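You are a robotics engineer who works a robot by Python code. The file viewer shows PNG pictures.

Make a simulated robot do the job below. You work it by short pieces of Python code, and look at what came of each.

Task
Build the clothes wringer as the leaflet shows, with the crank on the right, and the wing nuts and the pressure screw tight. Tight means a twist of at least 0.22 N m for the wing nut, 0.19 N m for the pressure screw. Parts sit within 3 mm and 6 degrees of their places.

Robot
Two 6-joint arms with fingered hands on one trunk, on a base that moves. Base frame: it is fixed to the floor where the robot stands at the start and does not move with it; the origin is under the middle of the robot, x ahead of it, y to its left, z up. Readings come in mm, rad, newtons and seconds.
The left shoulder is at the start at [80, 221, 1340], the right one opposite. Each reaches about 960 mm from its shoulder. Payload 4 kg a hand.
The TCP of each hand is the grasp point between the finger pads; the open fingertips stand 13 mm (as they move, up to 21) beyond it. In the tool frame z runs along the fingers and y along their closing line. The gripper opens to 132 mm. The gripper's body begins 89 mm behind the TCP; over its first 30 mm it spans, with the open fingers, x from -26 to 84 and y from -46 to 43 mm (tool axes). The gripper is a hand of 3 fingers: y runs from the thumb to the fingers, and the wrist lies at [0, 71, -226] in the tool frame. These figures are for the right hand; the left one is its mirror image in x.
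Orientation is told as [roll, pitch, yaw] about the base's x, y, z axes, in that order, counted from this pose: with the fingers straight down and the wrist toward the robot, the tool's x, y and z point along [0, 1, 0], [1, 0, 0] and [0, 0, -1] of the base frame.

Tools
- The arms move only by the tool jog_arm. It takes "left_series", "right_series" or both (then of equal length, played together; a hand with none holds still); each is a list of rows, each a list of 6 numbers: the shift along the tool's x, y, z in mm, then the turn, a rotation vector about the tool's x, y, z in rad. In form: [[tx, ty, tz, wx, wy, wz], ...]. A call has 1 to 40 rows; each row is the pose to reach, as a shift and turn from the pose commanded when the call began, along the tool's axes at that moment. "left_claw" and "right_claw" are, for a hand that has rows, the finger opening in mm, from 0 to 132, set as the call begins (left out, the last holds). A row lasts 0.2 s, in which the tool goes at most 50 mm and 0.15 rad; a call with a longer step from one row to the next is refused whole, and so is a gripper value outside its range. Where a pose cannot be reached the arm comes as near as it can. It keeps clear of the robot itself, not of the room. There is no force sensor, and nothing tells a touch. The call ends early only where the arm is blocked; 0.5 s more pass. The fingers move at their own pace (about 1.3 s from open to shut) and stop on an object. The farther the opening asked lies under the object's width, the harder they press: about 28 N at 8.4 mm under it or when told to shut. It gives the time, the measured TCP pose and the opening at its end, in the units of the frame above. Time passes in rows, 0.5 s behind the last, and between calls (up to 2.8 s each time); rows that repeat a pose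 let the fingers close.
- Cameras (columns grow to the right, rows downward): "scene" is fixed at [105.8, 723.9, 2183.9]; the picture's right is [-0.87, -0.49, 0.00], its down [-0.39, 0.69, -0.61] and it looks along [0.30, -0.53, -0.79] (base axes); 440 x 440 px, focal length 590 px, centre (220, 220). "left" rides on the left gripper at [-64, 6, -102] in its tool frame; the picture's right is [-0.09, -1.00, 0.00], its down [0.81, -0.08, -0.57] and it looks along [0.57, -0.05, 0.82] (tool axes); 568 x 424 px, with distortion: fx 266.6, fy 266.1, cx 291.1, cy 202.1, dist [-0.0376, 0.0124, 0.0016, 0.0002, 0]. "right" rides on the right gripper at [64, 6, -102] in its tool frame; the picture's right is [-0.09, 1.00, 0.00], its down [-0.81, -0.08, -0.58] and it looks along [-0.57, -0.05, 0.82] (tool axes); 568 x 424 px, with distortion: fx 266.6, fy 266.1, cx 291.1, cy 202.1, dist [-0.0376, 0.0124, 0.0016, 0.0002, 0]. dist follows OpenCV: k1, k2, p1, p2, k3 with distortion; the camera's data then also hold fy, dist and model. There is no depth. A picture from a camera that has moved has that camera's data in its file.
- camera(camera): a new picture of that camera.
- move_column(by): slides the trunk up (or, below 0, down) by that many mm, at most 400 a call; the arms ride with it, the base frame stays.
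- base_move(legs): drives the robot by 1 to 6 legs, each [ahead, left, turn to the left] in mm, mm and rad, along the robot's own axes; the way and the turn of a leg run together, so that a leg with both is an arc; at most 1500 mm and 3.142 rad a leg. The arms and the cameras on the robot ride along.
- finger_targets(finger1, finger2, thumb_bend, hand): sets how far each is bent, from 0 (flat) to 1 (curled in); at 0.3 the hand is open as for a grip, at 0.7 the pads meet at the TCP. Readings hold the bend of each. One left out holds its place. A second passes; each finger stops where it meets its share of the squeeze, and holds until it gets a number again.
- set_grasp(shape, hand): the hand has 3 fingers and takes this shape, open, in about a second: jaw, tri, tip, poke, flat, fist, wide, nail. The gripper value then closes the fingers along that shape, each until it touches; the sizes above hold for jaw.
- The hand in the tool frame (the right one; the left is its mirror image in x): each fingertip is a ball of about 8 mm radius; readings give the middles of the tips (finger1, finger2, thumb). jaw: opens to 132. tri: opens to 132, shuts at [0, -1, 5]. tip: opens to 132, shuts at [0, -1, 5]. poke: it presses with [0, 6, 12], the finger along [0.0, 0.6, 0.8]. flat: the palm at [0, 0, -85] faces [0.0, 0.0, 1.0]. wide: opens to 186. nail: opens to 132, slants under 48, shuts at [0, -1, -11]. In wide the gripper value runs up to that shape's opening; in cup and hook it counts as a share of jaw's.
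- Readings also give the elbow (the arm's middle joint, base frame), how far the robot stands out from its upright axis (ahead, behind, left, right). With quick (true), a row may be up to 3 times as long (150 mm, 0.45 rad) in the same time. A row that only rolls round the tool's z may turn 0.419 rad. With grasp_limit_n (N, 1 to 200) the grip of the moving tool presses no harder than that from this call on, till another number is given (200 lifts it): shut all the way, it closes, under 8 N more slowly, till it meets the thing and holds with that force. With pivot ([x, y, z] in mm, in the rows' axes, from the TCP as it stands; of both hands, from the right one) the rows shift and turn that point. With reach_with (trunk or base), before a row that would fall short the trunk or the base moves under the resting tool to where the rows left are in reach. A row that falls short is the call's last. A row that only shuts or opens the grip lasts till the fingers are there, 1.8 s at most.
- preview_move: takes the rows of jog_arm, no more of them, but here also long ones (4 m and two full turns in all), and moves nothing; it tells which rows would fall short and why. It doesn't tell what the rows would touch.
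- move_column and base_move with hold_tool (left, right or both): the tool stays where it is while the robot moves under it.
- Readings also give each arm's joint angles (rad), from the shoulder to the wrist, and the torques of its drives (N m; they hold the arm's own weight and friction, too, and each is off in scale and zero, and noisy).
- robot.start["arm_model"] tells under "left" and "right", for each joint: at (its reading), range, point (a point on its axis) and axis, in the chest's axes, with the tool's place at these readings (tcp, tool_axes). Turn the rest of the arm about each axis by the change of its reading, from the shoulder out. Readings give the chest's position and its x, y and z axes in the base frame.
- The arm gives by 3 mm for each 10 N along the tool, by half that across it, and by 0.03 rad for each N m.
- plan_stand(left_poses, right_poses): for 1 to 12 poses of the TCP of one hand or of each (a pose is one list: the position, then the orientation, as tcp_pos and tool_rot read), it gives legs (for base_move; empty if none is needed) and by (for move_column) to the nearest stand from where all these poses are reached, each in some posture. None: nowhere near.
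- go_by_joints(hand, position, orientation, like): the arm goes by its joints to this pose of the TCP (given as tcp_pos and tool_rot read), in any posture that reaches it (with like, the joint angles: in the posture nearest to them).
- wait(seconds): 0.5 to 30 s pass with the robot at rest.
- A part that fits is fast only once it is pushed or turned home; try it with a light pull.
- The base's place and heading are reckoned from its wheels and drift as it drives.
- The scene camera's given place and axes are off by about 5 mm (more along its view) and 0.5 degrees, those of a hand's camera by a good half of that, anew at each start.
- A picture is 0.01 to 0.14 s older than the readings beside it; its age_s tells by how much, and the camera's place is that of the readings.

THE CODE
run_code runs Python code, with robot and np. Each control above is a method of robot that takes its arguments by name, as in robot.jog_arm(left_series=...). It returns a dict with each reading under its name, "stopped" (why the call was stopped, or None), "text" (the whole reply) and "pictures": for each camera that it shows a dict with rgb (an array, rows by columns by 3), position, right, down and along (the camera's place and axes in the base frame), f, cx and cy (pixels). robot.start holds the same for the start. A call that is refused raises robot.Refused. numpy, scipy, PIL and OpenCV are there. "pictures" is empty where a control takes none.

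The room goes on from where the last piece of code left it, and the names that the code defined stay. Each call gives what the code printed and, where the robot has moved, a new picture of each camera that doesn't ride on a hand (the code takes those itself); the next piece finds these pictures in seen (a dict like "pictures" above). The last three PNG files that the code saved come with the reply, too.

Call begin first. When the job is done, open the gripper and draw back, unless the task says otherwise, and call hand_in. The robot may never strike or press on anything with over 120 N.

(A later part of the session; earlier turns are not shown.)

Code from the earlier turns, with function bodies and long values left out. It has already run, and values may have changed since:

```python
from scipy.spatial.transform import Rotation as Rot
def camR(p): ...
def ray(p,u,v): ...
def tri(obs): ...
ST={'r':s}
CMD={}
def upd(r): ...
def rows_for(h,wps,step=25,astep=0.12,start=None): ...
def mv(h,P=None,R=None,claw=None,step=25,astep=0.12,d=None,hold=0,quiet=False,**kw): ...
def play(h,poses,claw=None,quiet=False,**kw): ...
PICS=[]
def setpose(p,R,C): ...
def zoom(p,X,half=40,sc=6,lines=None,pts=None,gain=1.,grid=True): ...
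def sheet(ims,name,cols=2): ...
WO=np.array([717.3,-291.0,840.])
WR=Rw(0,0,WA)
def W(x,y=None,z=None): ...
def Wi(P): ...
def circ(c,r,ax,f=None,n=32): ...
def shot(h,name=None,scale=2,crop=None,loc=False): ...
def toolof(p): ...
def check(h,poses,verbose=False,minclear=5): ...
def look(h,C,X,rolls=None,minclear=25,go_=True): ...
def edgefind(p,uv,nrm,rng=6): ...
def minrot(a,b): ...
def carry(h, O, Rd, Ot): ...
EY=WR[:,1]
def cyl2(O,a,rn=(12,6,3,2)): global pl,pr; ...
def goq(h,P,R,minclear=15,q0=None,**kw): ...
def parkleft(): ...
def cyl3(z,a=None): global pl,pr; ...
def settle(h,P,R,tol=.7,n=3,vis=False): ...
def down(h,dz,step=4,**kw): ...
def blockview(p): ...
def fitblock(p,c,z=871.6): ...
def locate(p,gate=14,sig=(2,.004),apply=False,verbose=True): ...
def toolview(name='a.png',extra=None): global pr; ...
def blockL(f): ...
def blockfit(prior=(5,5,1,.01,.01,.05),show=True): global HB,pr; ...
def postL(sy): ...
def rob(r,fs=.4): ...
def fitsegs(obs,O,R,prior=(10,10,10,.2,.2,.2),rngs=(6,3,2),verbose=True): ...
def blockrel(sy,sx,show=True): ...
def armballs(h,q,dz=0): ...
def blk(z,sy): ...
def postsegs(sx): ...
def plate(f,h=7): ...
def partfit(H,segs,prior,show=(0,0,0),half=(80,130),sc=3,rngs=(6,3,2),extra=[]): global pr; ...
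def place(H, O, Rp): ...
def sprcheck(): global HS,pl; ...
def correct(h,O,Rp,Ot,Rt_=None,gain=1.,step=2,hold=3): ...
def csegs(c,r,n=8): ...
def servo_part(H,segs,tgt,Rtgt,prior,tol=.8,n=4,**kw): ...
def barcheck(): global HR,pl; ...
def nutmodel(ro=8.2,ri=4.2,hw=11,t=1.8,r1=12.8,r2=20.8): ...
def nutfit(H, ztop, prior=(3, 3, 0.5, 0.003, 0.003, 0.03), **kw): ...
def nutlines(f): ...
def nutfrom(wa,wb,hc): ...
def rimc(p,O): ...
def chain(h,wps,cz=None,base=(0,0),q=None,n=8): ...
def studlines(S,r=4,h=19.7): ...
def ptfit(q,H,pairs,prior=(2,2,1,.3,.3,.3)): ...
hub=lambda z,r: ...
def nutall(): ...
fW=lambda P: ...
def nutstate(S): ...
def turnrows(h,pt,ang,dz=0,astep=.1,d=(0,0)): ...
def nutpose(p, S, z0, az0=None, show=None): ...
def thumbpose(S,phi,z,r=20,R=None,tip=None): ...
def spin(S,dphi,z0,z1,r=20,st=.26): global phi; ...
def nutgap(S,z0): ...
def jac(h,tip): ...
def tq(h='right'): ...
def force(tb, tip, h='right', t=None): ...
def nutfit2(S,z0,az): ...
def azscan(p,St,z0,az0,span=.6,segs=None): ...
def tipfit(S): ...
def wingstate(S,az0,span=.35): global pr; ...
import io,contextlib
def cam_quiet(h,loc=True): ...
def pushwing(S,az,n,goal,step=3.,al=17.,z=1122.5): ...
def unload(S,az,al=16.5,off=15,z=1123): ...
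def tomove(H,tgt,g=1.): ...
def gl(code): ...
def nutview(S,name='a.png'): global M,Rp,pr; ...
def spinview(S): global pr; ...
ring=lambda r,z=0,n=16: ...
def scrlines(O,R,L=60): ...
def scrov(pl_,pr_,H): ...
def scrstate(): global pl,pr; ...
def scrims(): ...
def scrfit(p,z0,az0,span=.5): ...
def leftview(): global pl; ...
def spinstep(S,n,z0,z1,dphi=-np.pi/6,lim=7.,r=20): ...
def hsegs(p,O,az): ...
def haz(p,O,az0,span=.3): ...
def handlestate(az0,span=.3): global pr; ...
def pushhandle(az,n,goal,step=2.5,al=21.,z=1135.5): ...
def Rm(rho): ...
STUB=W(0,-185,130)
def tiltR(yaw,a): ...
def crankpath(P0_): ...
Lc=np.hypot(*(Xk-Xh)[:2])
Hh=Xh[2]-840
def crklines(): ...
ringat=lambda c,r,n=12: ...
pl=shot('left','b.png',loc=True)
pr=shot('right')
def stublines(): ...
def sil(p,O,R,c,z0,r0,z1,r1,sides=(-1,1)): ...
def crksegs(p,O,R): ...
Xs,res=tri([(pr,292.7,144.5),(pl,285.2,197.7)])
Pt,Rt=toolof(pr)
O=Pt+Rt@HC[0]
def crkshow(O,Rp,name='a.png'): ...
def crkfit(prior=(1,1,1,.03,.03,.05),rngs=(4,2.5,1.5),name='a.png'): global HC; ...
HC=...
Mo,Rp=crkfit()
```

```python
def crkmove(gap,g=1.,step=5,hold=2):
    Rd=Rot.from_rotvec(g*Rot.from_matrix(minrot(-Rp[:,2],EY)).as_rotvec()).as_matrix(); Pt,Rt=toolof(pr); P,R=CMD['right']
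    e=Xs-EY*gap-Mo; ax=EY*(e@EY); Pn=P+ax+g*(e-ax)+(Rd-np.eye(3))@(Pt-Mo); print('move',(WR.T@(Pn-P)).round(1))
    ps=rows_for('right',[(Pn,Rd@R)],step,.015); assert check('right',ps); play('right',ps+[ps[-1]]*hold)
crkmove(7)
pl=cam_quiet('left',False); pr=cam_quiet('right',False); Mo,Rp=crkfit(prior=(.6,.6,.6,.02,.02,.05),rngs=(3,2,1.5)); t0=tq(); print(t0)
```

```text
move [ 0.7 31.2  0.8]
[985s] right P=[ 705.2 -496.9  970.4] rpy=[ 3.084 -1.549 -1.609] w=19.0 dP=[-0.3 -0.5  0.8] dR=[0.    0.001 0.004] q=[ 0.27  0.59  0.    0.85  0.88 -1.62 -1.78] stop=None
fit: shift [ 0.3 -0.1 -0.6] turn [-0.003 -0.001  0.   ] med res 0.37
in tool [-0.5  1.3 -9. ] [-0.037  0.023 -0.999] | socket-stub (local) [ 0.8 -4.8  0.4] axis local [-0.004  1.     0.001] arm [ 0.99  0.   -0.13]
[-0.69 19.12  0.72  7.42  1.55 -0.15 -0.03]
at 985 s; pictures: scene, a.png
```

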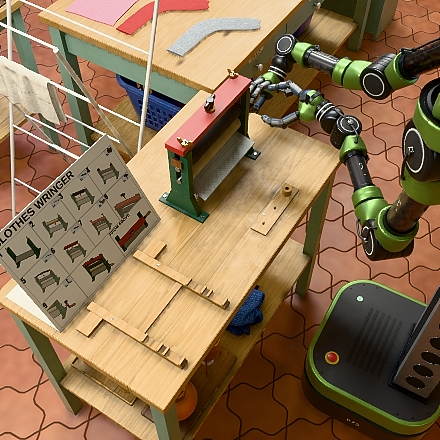

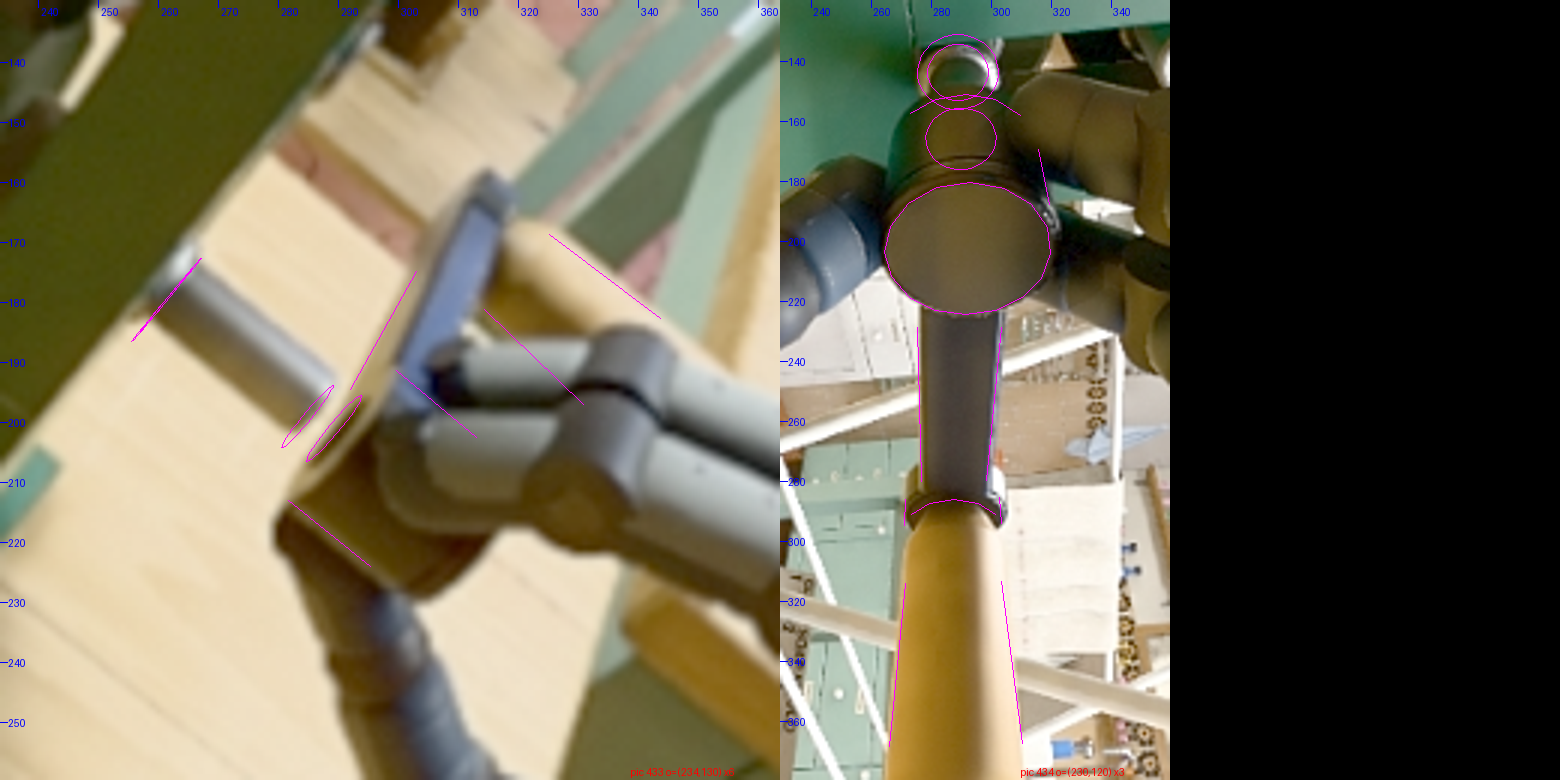

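```python
tipC=np.array([0,1.3,16.5])
def crkstep(d,show=True):
    global pl,pr,Mo,Rp
    mv('right',d=WR@np.array(d,float),step=1.3,hold=1,quiet=True)
    pl=cam_quiet('left',False); pr=cam_quiet('right',False)
    with contextlib.redirect_stdout(io.StringIO()): Mo,Rp=crkfit(prior=(.5,.5,.5,.02,.02,.05),rngs=(2.5,1.5))
    F=WR.T@force(t0,tipC); print('socket-stub',(WR.T@(Mo-Xs)).round(1),'axis',(WR.T@-Rp[:,2]).round(3),'arm z',Rp[2,0].round(2),'in tool',HC[0].round(1),'F',F.round(1),'cmd y',Wi(CMD['right'][0])[1].round(1)); return F
for d in ([-.4,2.5,-.3],[0,2.5,0],[0,2.5,0],[0,2.5,0]):
    F=crkstep(d)
    if F[1]>5: break
```

```text
socket-stub [-1.4 -2.7  0.7] axis [-0.003  1.    -0.001] arm z -0.13 in tool [-0.4  1.3 -9.1] F [0. 0. 0.] cmd y -203.3
socket-stub [-2.1 -0.7  0.7] axis [0.002 1.    0.001] arm z -0.13 in tool [-0.6  1.4 -8.8] F [-0.1  0.2 -0.2] cmd y -200.8
socket-stub [-1.1  0.1  1. ] axis [ 0.002  1.    -0.   ] arm z -0.13 in tool [ 0.   1.4 -9.8] F [ 1.1  3.  -1. ] cmd y -198.3
socket-stub [-1.9 -0.1  0.7] axis [-0.     1.    -0.006] arm z -0.13 in tool [ 0.   1.9 -9.7] F [ 1.5  7.3 -1.4] cmd y -195.8
at 988 s; pictures: scene, a.png
```

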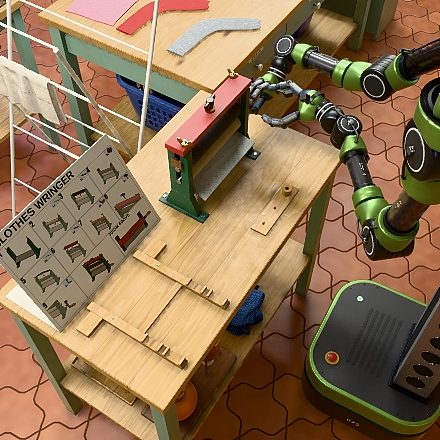

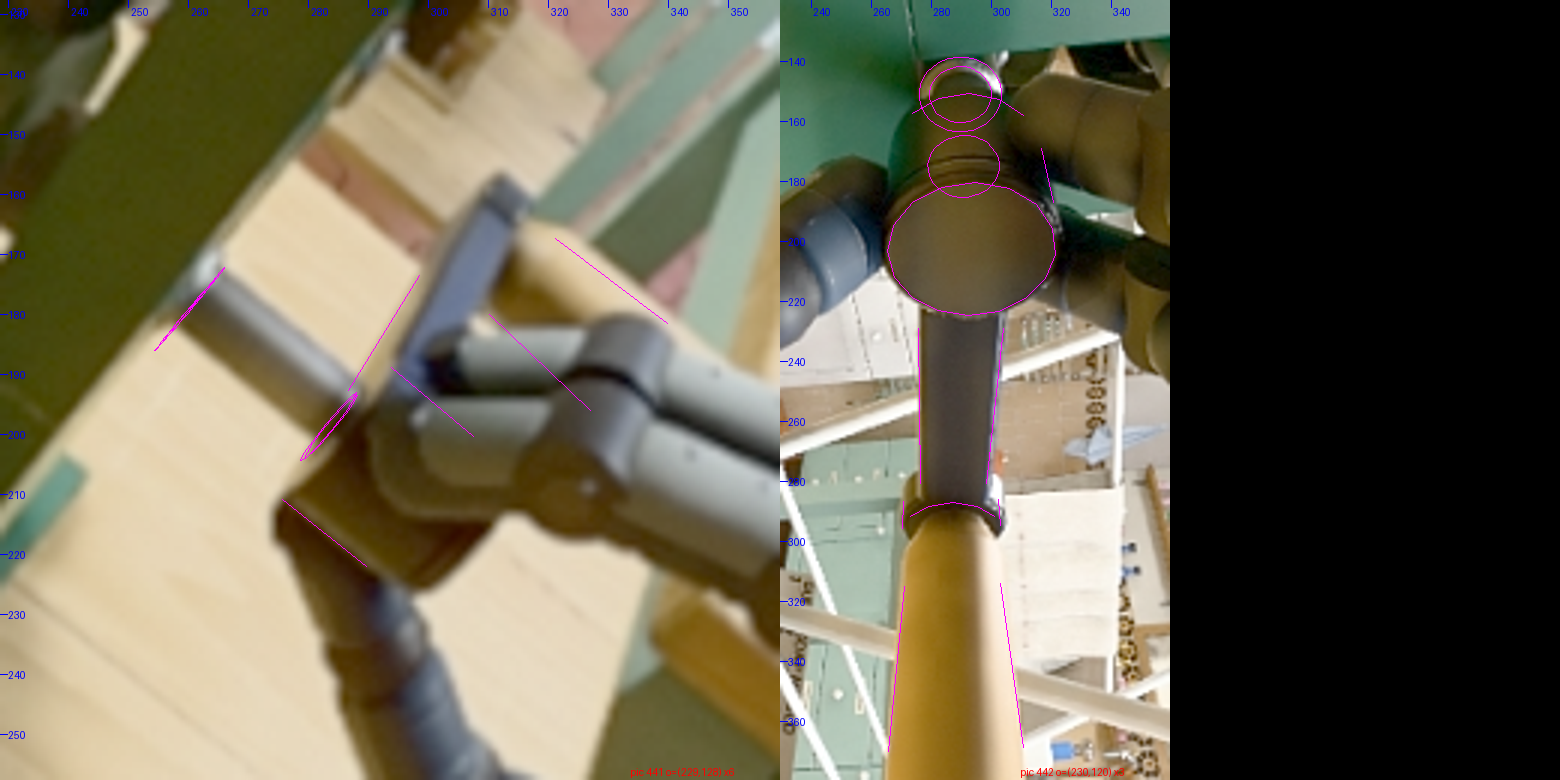

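```python
F=crkstep([0,-4.5,0]); F=crkstep([1.6,0,-.8]); F=crkstep([0,.5,0])
```

```text
socket-stub [-0.3  0.9  0.6] axis [ 0.013  1.    -0.003] arm z -0.14 in tool [  0.7   1.4 -10.3] F [-0.5 -0.1  0. ] cmd y -200.3
socket-stub [ 0.7 -3.8 -0.1] axis [0.017 1.    0.001] arm z -0.14 in tool [  0.7   1.4 -10.4] F [-0.4 -1.   0.1] cmd y -200.3
socket-stub [ 0.8 -3.3 -0.4] axis [0.016 1.    0.003] arm z -0.14 in tool [  0.8   1.5 -10.5] F [-0.1 -0.1 -0.2] cmd y -199.8
at 991 s; pictures: scene, a.png
```

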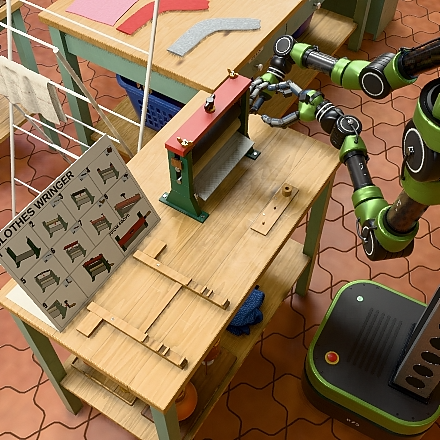

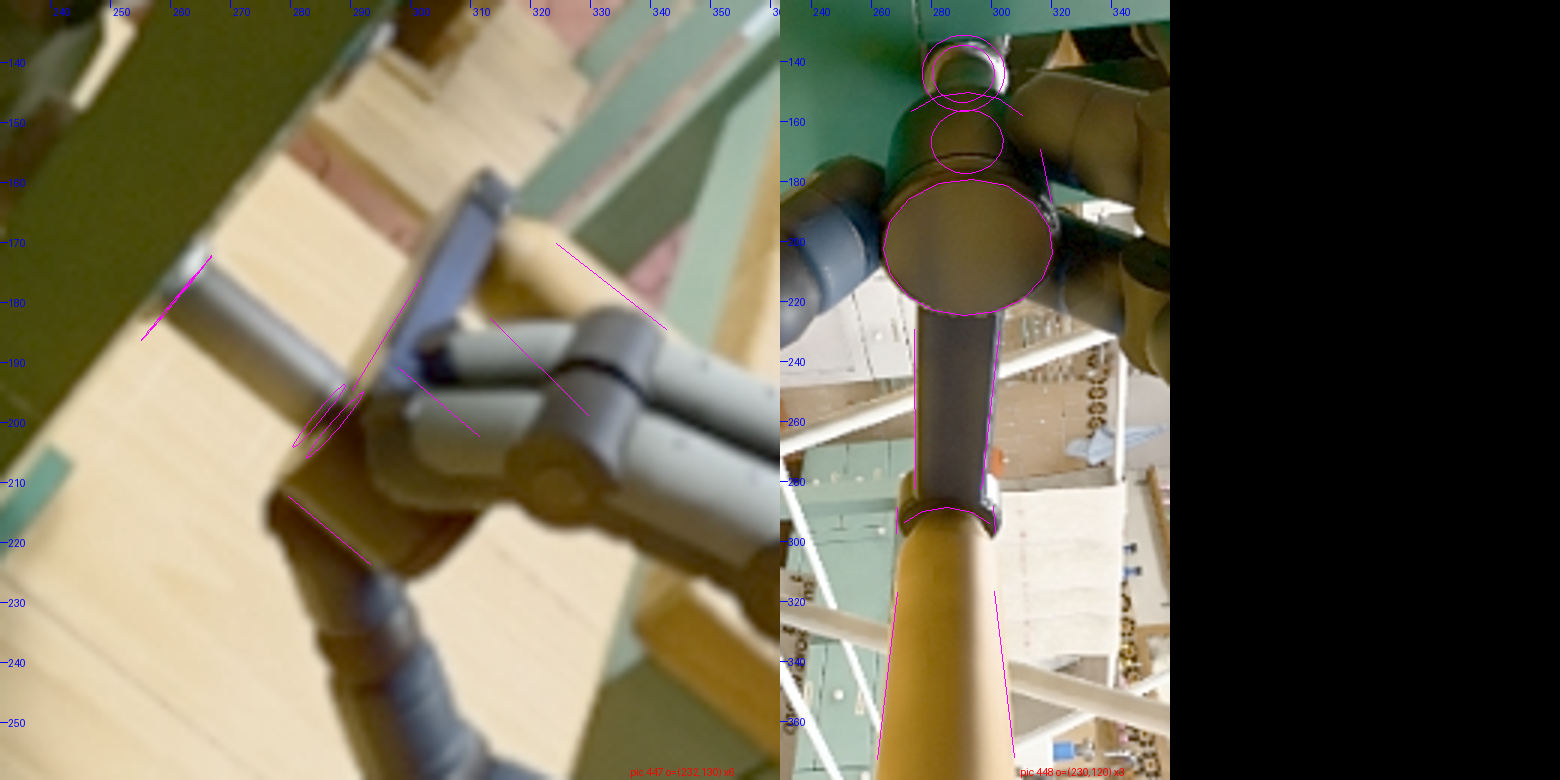

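```python
def framesegs(p):
    S_=[]
    if p['hand']=='right':
        S_+=[((-32,-155,130),(-32,-155,180)),((-32,-155,180),(-32,-155,245)),((32,-155,215),(32,-155,245)),((-8,-155,140),(-8,-155,170)),((-8,-155,228),(-8,-155,248)),((8,-155,228),(8,-155,248))]
        S_+=[(np.array([7.8*np.cos(a),-158,130+7.8*np.sin(a)]),np.array([7.8*np.cos(a+.5),-158,130+7.8*np.sin(a+.5)])) for a in (1.3,1.8,2.3,2.8,3.3,3.8,4.3)]
        S_+=[((-29,-165.3,250),(28,-165.3,250)),((-29,-165.3,268),(28,-165.3,268)),((-29,-165.3,251),(-29,-165.3,267))]
    return [(np.array(a,float),np.array(b,float)) for a,b in S_]
sheet([zoom(pr,(390,150),(140,80),4,gain=1.5,lines=[W(np.array(s)) for s in framesegs(pr)]),zoom(pl,(282,198),(35,20),16,gain=1.8)],'a.png',1)
```

```text
at 991 s; pictures: a.png
```

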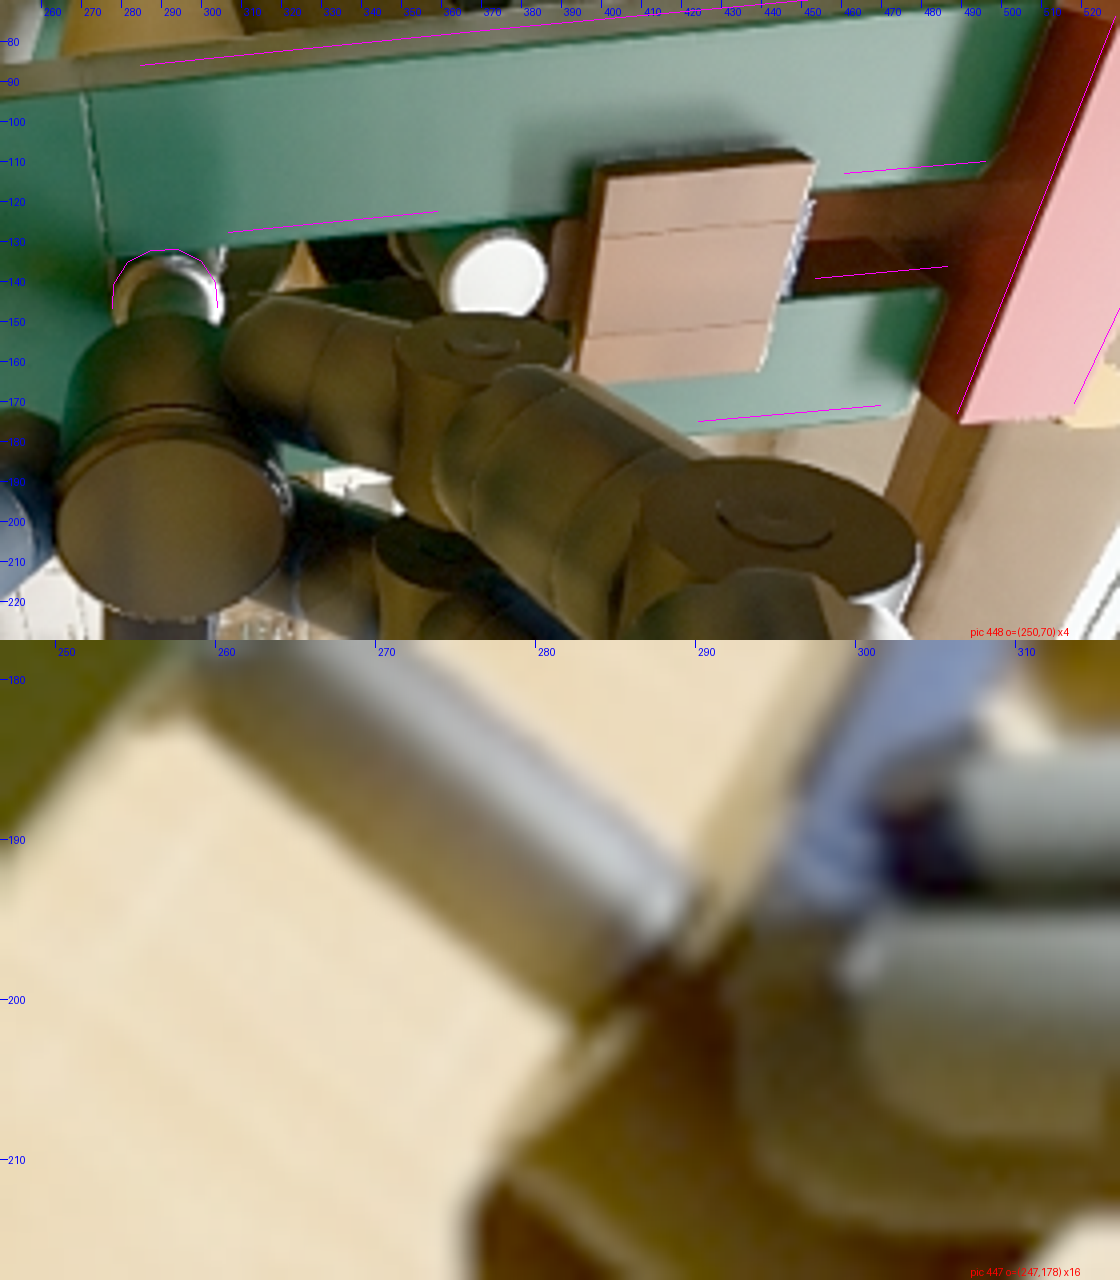

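```python
pref=PICS[432]; plref=PICS[431]
def onplane(p,u,v,y):
    o,r=ray(p,u,v); o_=Wi(o); r_=WR.T@r; return o_+r_*(y-o_[1])/r_[1]
def snap(p,a,b,y,rg=4):
    a=np.array(a,float);b=np.array(b,float); t=(b-a)/np.linalg.norm(b-a); n=np.array([-t[1],t[0]])
    uv=a+(b-a)*np.linspace(0,1,12)[:,None]; e,st=edgefind(p,uv,np.tile(n,(12,1)),rg); off=(e-uv)@n; s=np.linspace(0,1,12)
    k=np.abs(off-np.median(off))<1.2; c=np.polyfit(s[k],off[k],1)
    return onplane(p,*(a+n*c[1]),y),onplane(p,*(b+n*(c[0]+c[1])),y)
zoom(pref,(340,125),(190,110),3,gain=1.5).save('a.png')
```

```text
at 991 s; pictures: a.png
```

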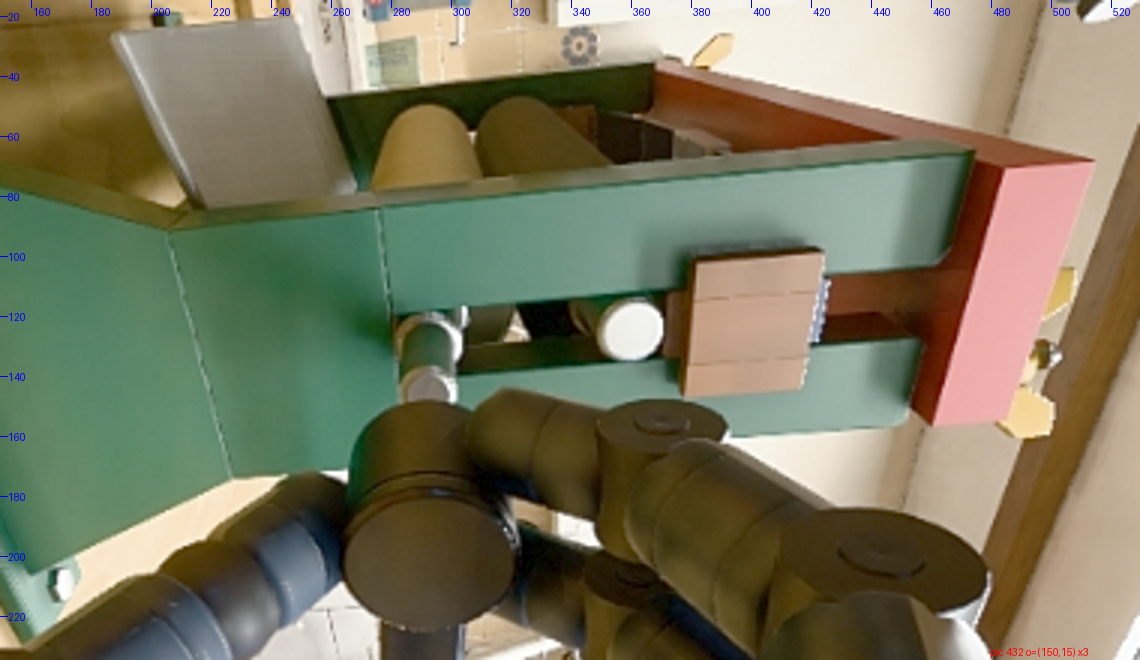

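```python
px_=lambda x,y:(150+x/3-.33,15+y/3-.33)
FS=[snap(pref,px_(*a),px_(*b),y) for a,b,y in [((190,229),(360,210),-155),((400,206),(680,179),-155),((700,177),(950,155),-155),((485,307),(590,298),-155),((840,276),(920,270),-155),((830,345),(905,338),-155),((750,435),(890,425),-155),((245,477),(290,473),-155),((20,198),(150,228),-155),((60,560),(210,487),-155),((1000,180),(940,410),-165.3),((1088,172),(1012,405),-165.3),((970,165),(955,240),-155),((694,270),(686,385),-162),((710,260),(810,254),-162)]]
for s in FS: print(s[0].round(1),s[1].round(1))
def register(p):
    O_,R_=fitsegs([(p,FS)],WO,WR,prior=(2,2,2,.002,.002,.002),rngs=(4,2.5,1.5),verbose=False)
    # fitsegs turns about the wringer's origin; move the camera the other way
    Rd=WR@R_.T; C=WO+Rd@(p['position']-O_); d=C-p['position']; setpose(p,Rd@camR(p),C); return WR.T@d
def crkmeas(pr_,pl_,name='a.png'):
    global pr,pl,Mo,Rp,HC
    pr,pl=pr_,pl_; setpose(pl,camR(plref),plref['position']); d=register(pr)
    HC=(np.array([0,1.4,-9.4]),HC[1])
    with contextlib.redirect_stdout(io.StringIO()): Mo,Rp=crkfit(prior=(.5,.5,.7,.02,.02,.05),rngs=(3,2,1.5),name=name)
    print(pr['id'],'dC',d.round(1),'socket-stub',(WR.T@(Mo-Xs)).round(1),'axis',(WR.T@-Rp[:,2]).round(3),'arm z',Rp[2,0].round(2),'in tool',HC[0].round(1))
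for i in (434,436,438,440,442,444,446,448): crkmeas(PICS[i],PICS[i-1])
```

```text
[ -29.8 -155.    79.2] [ -30.4 -155.   117.2]
[ -29.9 -155.   125.9] [ -29.8 -155.   186.1]
[ -29.8 -155.   190.3] [ -29.6 -155.   242.9]
[  -6.9 -155.   143. ] [  -6.7 -155.   167.2]
[  -7. -155.  224.] [  -6.9 -155.   242. ]
[  10.4 -155.   225. ] [  10.4 -155.   242.8]
[  33.3 -155.   208.9] [  33.7 -155.   244.5]
[  32.8 -155.    77.5] [  33.4 -155.    89.5]
[ -41.4 -155.    44.6] [ -31.2 -155.    70.5]
[  54.2 -155.    18.7] [  35.3 -155.    67.6]
[ -26.2 -165.3  248.6] [  24.4 -165.3  248.4]
[ -26.  -165.3  266.8] [  24.9 -165.3  266.5]
[ -28.1 -155.   245.7] [ -12.7 -155.   246.3]
[ -12.4 -162.   189.1] [  14.4 -162.   189. ]
[ -13.9 -162.   191.9] [ -13.8 -162.   213.4]
434 dC [-1.8 -0.1 -1. ] socket-stub [-0.7 -4.8  0.6] axis [0.006 0.999 0.041] arm z -0.14 in tool [-0.5  1.4 -8.9]
436 dC [-0.8 -0.7 -1.1] socket-stub [-1.9 -3.5  1.5] axis [0.003 0.997 0.076] arm z -0.15 in tool [-0.4  1.3 -9.1]
438 dC [ 0.2 -0.2 -0.9] socket-stub [-1.8 -1.4  1.8] axis [0.006 0.996 0.09 ] arm z -0.15 in tool [-0.5  1.1 -9.2]
440 dC [-1.2 -1.5 -1.6] socket-stub [-1.5 -0.6  1.5] axis [0.008 0.996 0.087] arm z -0.16 in tool [-0.6  1.3 -8.9]
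442 dC [-0.2 -0.7 -1.3] socket-stub [-2.1 -1.   1.5] axis [-0.003  0.996  0.09 ] arm z -0.16 in tool [-0.1  1.5 -9.9]
444 dC [-0.7 -2.  -1.9] socket-stub [-0.9 -1.1  1.2] axis [0.012 0.996 0.092] arm z -0.17 in tool [  0.7   1.4 -10.2]
446 dC [-0.5  1.  -1.5] socket-stub [ 1.4 -1.8  0.9] axis [0.03  0.994 0.109] arm z -0.18 in tool [-0.1  1.2 -9.2]
448 dC [-0.6  0.8 -1.6] socket-stub [ 1.4 -1.6  0.4] axis [0.026 0.993 0.113] arm z -0.18 in tool [-0.1  1.1 -9.3]
at 991 s; pictures: a.png
```

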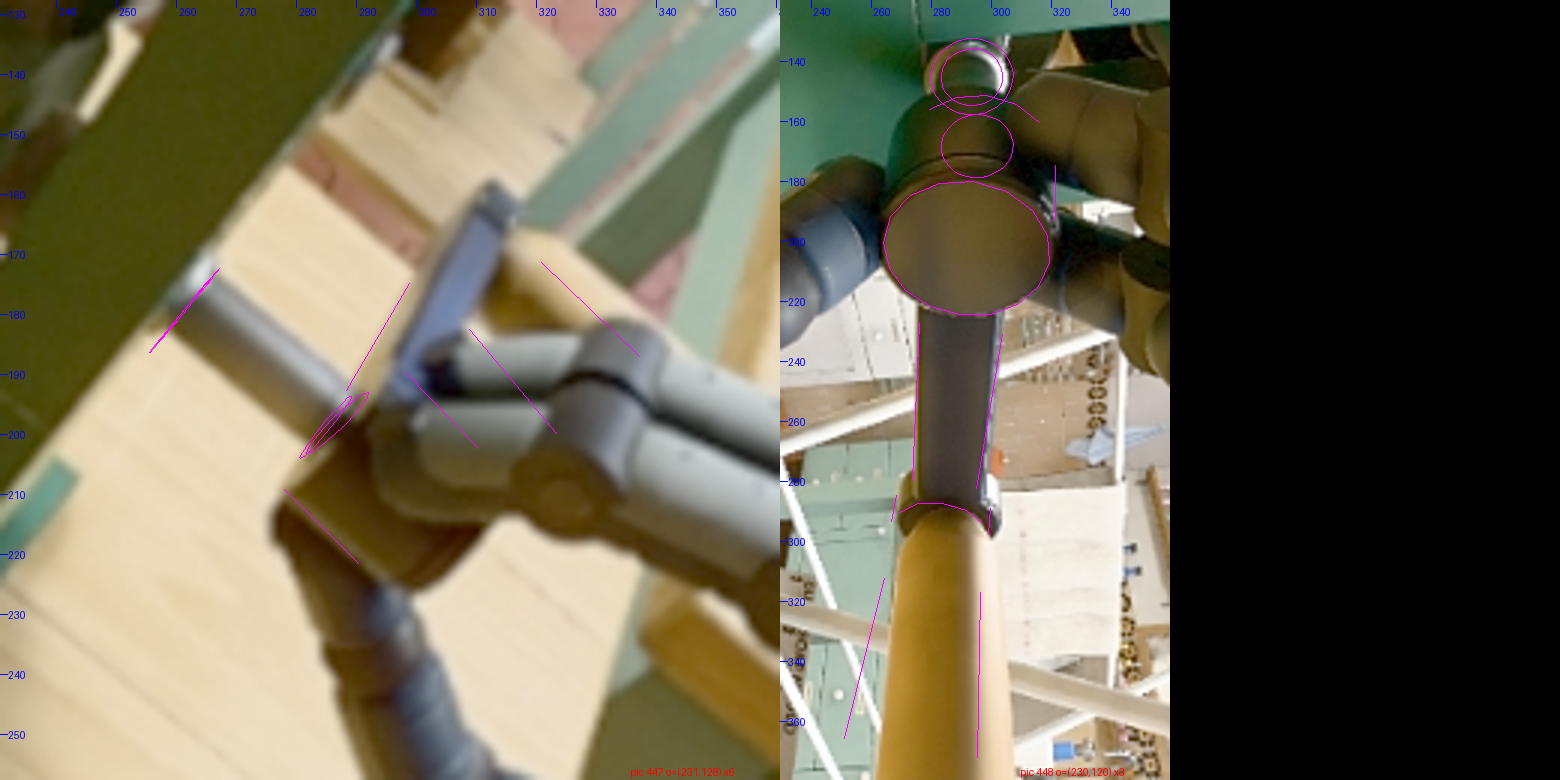

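```python
def crksegs(p,O,R):
    if p['hand']=='right':
        return ring(11.8)+sil(p,O,R,(Lc,0),-2,10.2,30,12.1,(1,))+sil(p,O,R,(Lc,0),-23,11,-16,11)+sil(p,O,R,(0,0),-24,12.6,-8,12.6,(1,))+[(np.array([30,s*7.6,-17]),np.array([75,s*7.0,-17])) for s in(-1,1)]+[(a+[0,0,-Hh],b+[0,0,-Hh]) for a,b in ring(12.7)[6:10]]+ringat((Lc,0,-15.5),10.7,12)[4:8]
    return sil(p,O,R,(0,0),-24,12.6,-8,12.6,(1,-1))[:]+sil(p,O,R,(Lc,0),-8,9.8,20,11.5)+[(np.array([25,s*7.6,-Hh+1]),np.array([75,s*7.0,-Hh+1])) for s in(-1,)]
RC0=Rot.from_rotvec([0,0,.14]).as_matrix()@Rot.from_rotvec([-0.02,.03,0]).as_matrix()@np.array([[-1,0,0],[0,1,0],[0,0,-1.]])
VW=[]
def crkstep(d):
    global pl,pr
    mv('right',d=WR@np.array(d,float),step=1.3,hold=1,quiet=True)
    pl=cam_quiet('left',False); pr=cam_quiet('right',False); setpose(pl,camR(plref),plref['position'])
    F=WR.T@force(t0,tipC); Pt,Rt=toolof(pr); Mo=Pt+Rt@[0,1.4,16.2]
    print('socket-stub by readings',(WR.T@(Mo-Xs)).round(1),'F',F.round(1),'cmd y',Wi(CMD['right'][0])[1].round(1),ST['r']['right_fingertips'])
    VW.append((zoom(pl,(285,195),(40,35),5,gain=1.7),zoom(pr,(295,180),(50,58),3,gain=1.7))); return F
def showVW(n=4): sheet([v[0] for v in VW[-n:]]+[v[1] for v in VW[-n:]],'a.png',len(VW[-n:]))
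for d in ([-.3,1.5,.3],[0,2,0],[0,2,0],[0,2,0]):
    F=crkstep(d)
    if F[1]>5: break
showVW()
```

```text
socket-stub by readings [ 1.   1.3 -0. ] F [-1.4  2.7 -0.2] cmd y -198.3 [[11.4, 15.2, 3.3], [-11.7, 13.1, 3.8], [0.4, -17.4, 2.5]]
socket-stub by readings [ 2.7  1.8 -0.2] F [-1.   4.9 -0.9] cmd y -196.3 [[11.4, 15.2, 3.3], [-11.7, 13.1, 3.8], [0.4, -17.4, 2.5]]
socket-stub by readings [1.  6.6 0.6] F [-1.9 -0.1 -0.8] cmd y -194.3 [[11.4, 15.2, 3.3], [-11.7, 13.1, 3.8], [0.4, -17.4, 2.5]]
socket-stub by readings [1.6 8.3 0.2] F [-1.3  0.8  0.4] cmd y -192.3 [[11.4, 15.2, 3.3], [-11.7, 13.1, 3.8], [0.4, -17.4, 2.5]]
at 994 s; pictures: scene, a.png
```

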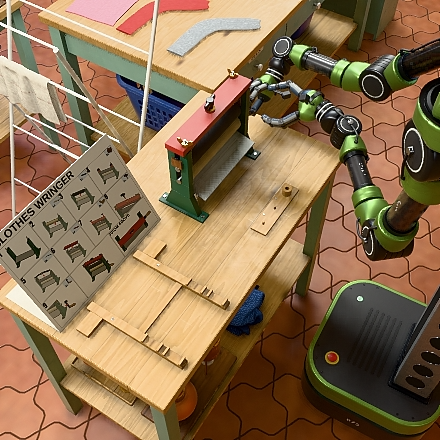

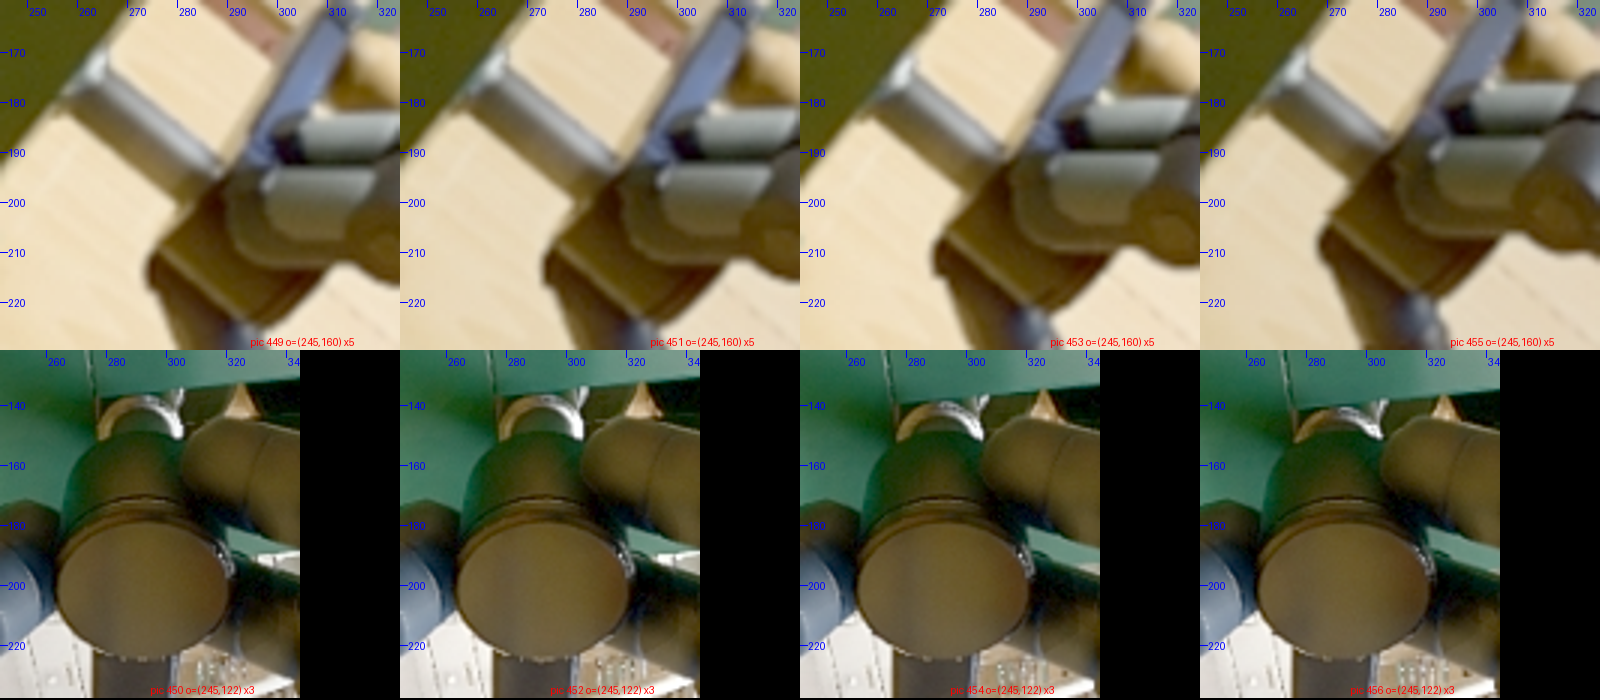

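```python
for i in range(9):
    F=crkstep([np.clip(-F[0]*.15,-.3,.3),2.2,np.clip(-F[2]*.15,-.3,.3)])
    if F[1]>8: break
showVW()
```

```text
socket-stub by readings [2.6 9.  1.2] F [-3.9  2.   1.3] cmd y -190.1 [[11.4, 15.2, 3.3], [-11.7, 13.1, 3.8], [0.4, -17.4, 2.5]]
socket-stub by readings [ 2.8 12.3  0.3] F [-2.   1.3  1.2] cmd y -187.9 [[11.4, 15.2, 3.3], [-11.7, 13.1, 3.8], [0.4, -17.4, 2.5]]
socket-stub by readings [ 1.2 14.5  0.6] F [-3.3  2.7  2.2] cmd y -185.7 [[11.4, 15.2, 3.3], [-11.7, 13.1, 3.8], [0.4, -17.4, 2.5]]
socket-stub by readings [ 2.4 16.7  1.1] F [-2.4  2.   2. ] cmd y -183.5 [[11.4, 15.2, 3.3], [-11.7, 13.1, 3.8], [0.4, -17.4, 2.5]]
socket-stub by readings [ 2.8 19.4  0.3] F [-1.6  1.3 -0.9] cmd y -181.3 [[11.4, 15.2, 3.3], [-11.7, 13.1, 3.8], [0.4, -17.4, 2.5]]
socket-stub by readings [ 2.7 19.7 -0.1] F [-0.8  2.5 -2.1] cmd y -179.1 [[11.4, 15.2, 3.3], [-12.0, 13.5, 3.5], [0.4, -17.4, 2.5]]
socket-stub by readings [ 2.9 19.2  0. ] F [-2.1  5.1 -2.2] cmd y -176.9 [[11.4, 15.2, 3.3], [-12.0, 13.5, 3.5], [0.4, -17.4, 2.5]]
socket-stub by readings [ 3.  19.5  0.2] F [-0.4  9.5  0.1] cmd y -174.7 [[11.4, 15.2, 3.3], [-11.4, 13.5, 3.4], [0.4, -17.4, 2.5]]
at 1000 s; pictures: scene, a.png
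```

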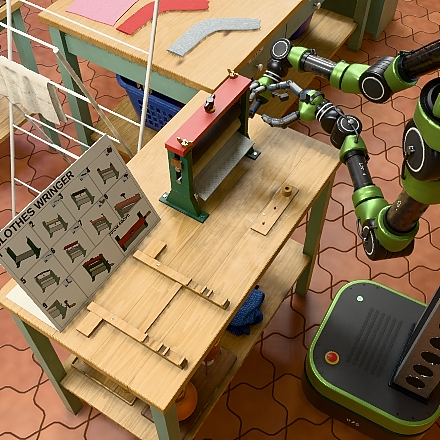

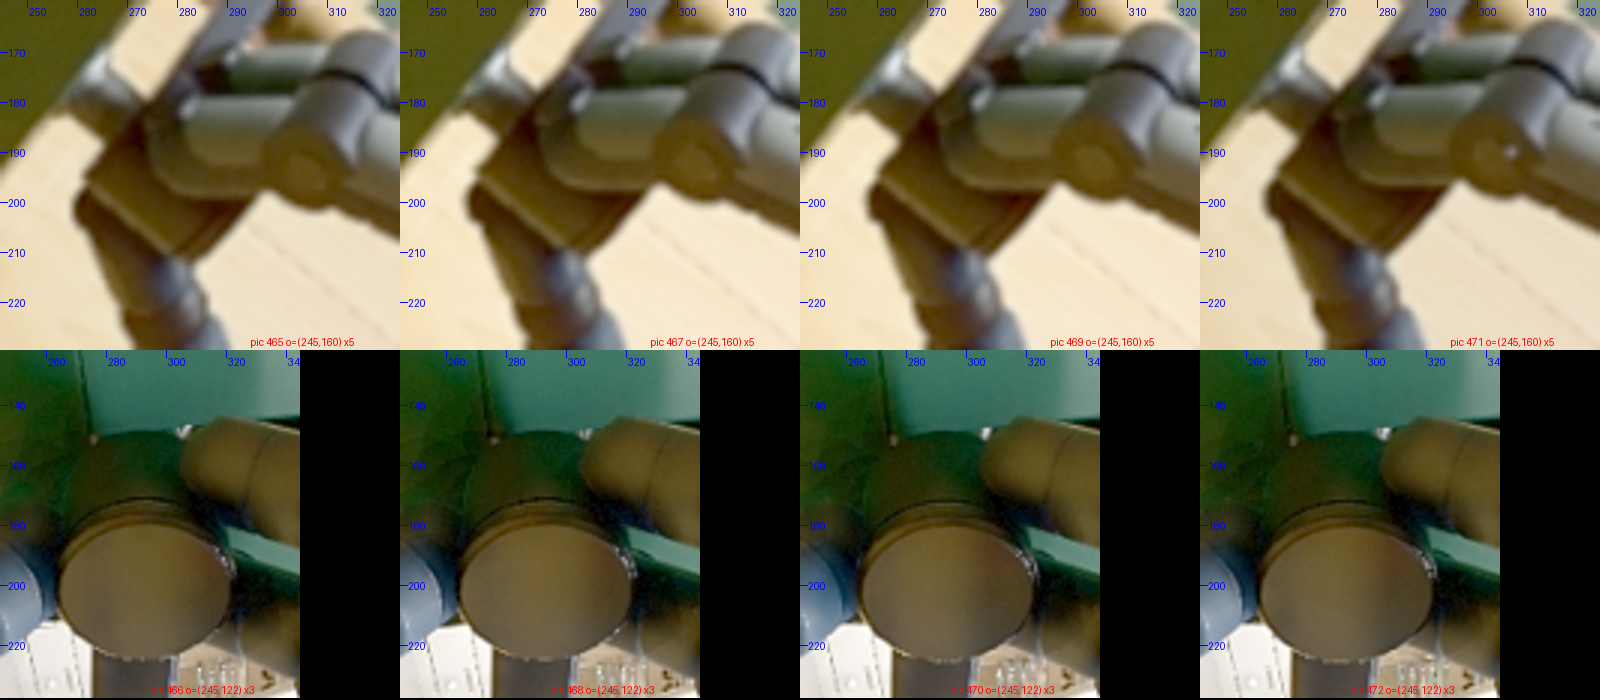

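```python
for i in range(8):
    F=crkstep([np.clip(-F[0]*.1,-.3,.3),2.,np.clip(-F[2]*.1,-.3,.3)])
    if F[1]>28: break
showVW()
```

```text
socket-stub by readings [ 3.  19.8  0. ] F [ 0.3 12.9 -1.8] cmd y -172.7 [[11.4, 15.2, 3.3], [-12.3, 14.4, 4.1], [0.4, -17.4, 2.5]]
socket-stub by readings [ 3.  21.5  1.5] F [ 0.3 17.   0.1] cmd y -170.7 [[11.4, 15.2, 3.3], [-11.9, 13.4, 3.3], [0.4, -17.4, 2.5]]
socket-stub by readings [ 1.6 22.5 -0.2] F [-0.3 20.9 -0.7] cmd y -168.7 [[12.7, 16.0, 4.3], [-11.9, 13.4, 3.3], [-0.2, -16.9, 1.9]]
socket-stub by readings [ 2.3 22.5 -0.2] F [-0.5 23.1 -1.7] cmd y -166.7 [[12.7, 16.0, 4.3], [-11.9, 13.4, 3.3], [-0.1, -16.2, 2.8]]
socket-stub by readings [ 2.8 24.7  0. ] F [ 1.3 24.2 -0.5] cmd y -164.7 [[12.7, 16.0, 4.3], [-12.2, 12.6, 2.5], [-0.1, -16.2, 2.8]]
socket-stub by readings [ 3.3 25.4 -0.2] F [ 0.4 24.7  0. ] cmd y -162.7 [[12.7, 16.0, 4.3], [-12.2, 12.6, 2.5], [0.0, -16.2, 1.9]]
socket-stub by readings [ 3.8 26.7 -0.6] F [ 0.7 25.5 -1.8] cmd y -160.7 [[12.7, 16.0, 4.3], [-12.2, 12.6, 2.5], [0.0, -16.2, 1.9]]
socket-stub by readings [ 2.7 28.6  1.3] F [ 1.8 26.5 -0.4] cmd y -158.7 [[12.7, 16.0, 4.3], [-12.1, 11.6, 2.8], [0.0, -16.2, 1.9]]
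at 1006 s; pictures: scene, a.png
```

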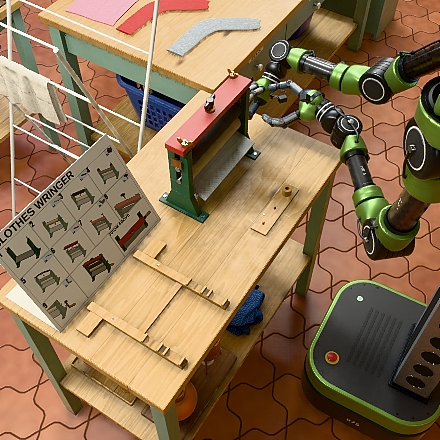

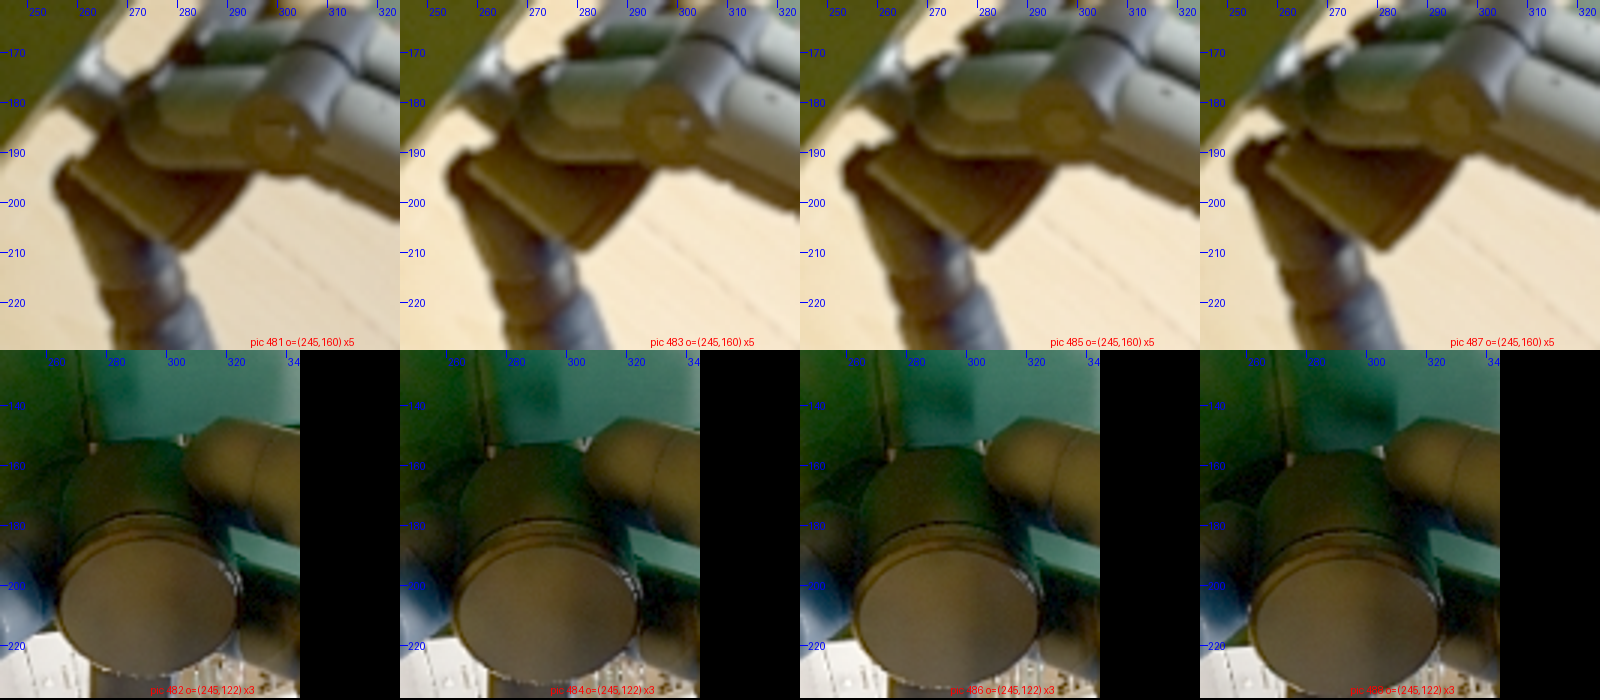

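```python
VW=VW[-1:]
for i in range(9):
    F=crkstep([0,-3. if F[1]>4 else -1.8,0])
    if F[1]<-6: break
VW=[VW[0]]+VW[-3:]; showVW()
```

```text
socket-stub by readings [ 3.1 29.5  0.6] F [ 1.3 21.5  2.4] cmd y -161.7 [[12.7, 16.0, 4.3], [-12.1, 11.6, 2.8], [0.0, -16.2, 1.9]]
socket-stub by readings [ 3.1 29.2  0.6] F [ 0.8 14.6  2.4] cmd y -164.7 [[12.7, 16.0, 4.3], [-12.1, 11.6, 2.8], [0.0, -16.2, 1.9]]
socket-stub by readings [ 3.4 28.7  0.5] F [-1.  11.2  1.6] cmd y -167.7 [[12.7, 16.0, 4.3], [-12.1, 11.6, 2.8], [0.0, -16.2, 1.9]]
socket-stub by readings [ 3.4 28.4  0.5] F [-2.8  5.8  1.5] cmd y -170.7 [[12.7, 16.0, 4.3], [-12.1, 11.6, 2.8], [0.0, -16.2, 1.9]]
socket-stub by readings [ 3.4 27.4  0.9] F [-4.5 -0.3  1.4] cmd y -173.7 [[12.7, 16.0, 4.3], [-12.1, 11.6, 2.8], [0.0, -16.2, 1.9]]
socket-stub by readings [ 3.7 27.1  1. ] F [-3.9 -3.3  1.2] cmd y -175.5 [[11.4, 16.0, 5.4], [-12.1, 11.6, 2.8], [0.0, -16.2, 1.9]]
socket-stub by readings [ 4.  27.6  0.2] F [-4.  -5.8  1.1] cmd y -177.3 [[11.4, 16.0, 5.4], [-12.1, 11.6, 2.8], [0.0, -16.2, 1.9]]
socket-stub by readings [ 3.9 27.2  0.4] F [-3.8 -8.   1.2] cmd y -179.1 [[11.4, 16.0, 5.4], [-12.1, 11.6, 2.8], [-0.2, -17.3, 2.9]]
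at 1013 s; pictures: scene, a.png
```

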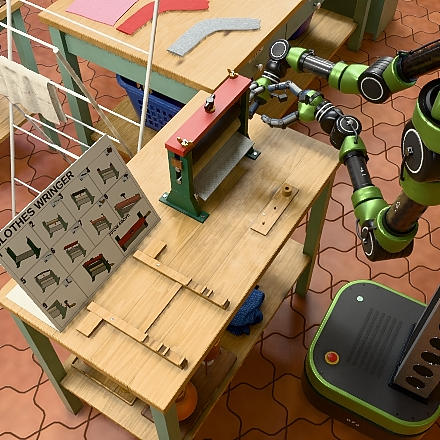

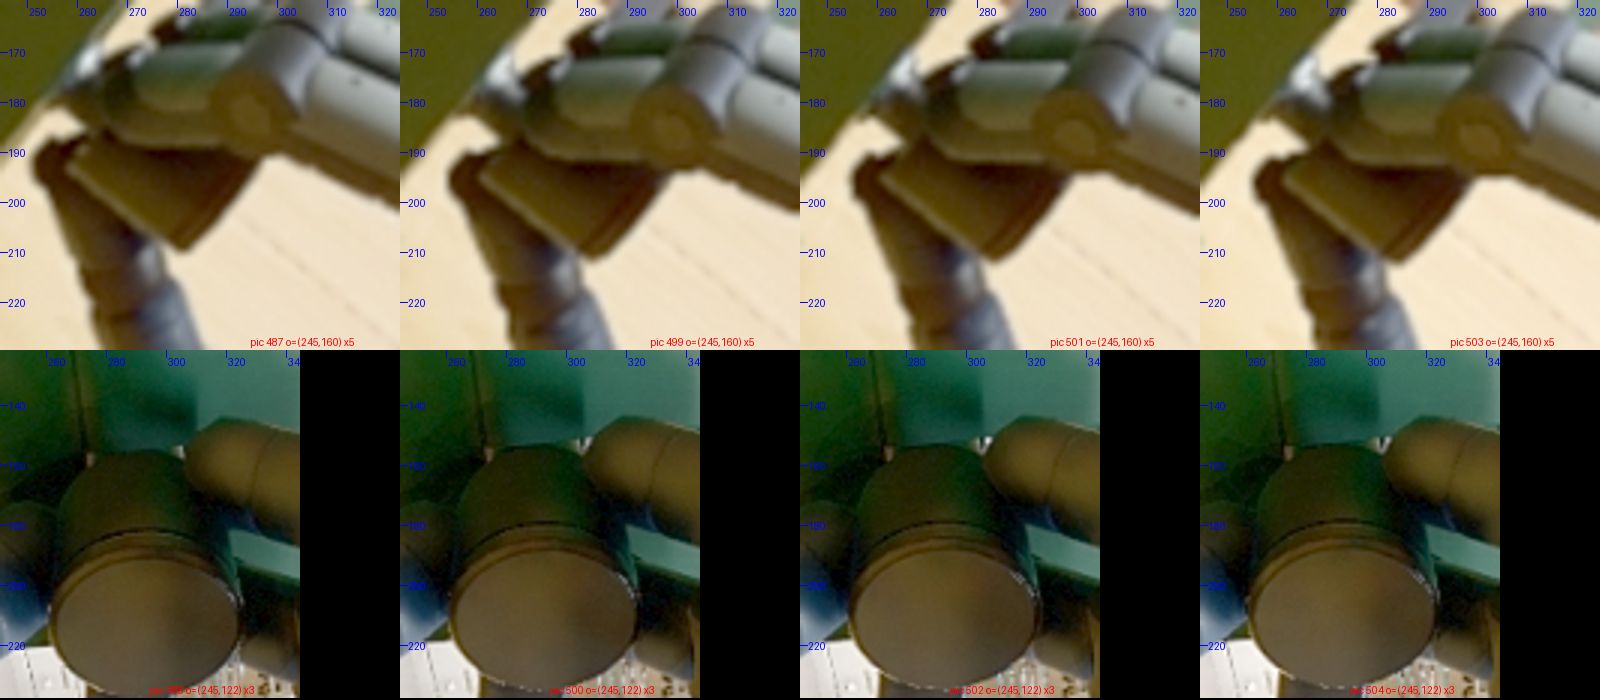

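```python
VW=VW[-1:]
for d in ([.6,3,-.2],[.5,2.2,-.2],[0,1.2,0]): F=crkstep(d)
showVW()
```

```text
socket-stub by readings [ 4.1 27.5  0.4] F [-2.5 -3.2  0.8] cmd y -176.1 [[11.4, 16.0, 5.4], [-12.1, 11.6, 2.8], [-0.2, -17.3, 2.9]]
socket-stub by readings [ 4.1 27.7  0.4] F [-0.9 -1.6  1.2] cmd y -173.9 [[11.4, 16.0, 5.4], [-12.1, 11.6, 2.8], [-0.2, -17.3, 2.9]]
socket-stub by readings [ 4.2 27.9  0.3] F [ 1.8  1.7 -0.6] cmd y -172.7 [[11.4, 16.0, 5.4], [-12.1, 11.6, 2.8], [0.2, -16.2, 1.8]]
at 1015 s; pictures: scene, a.png
```

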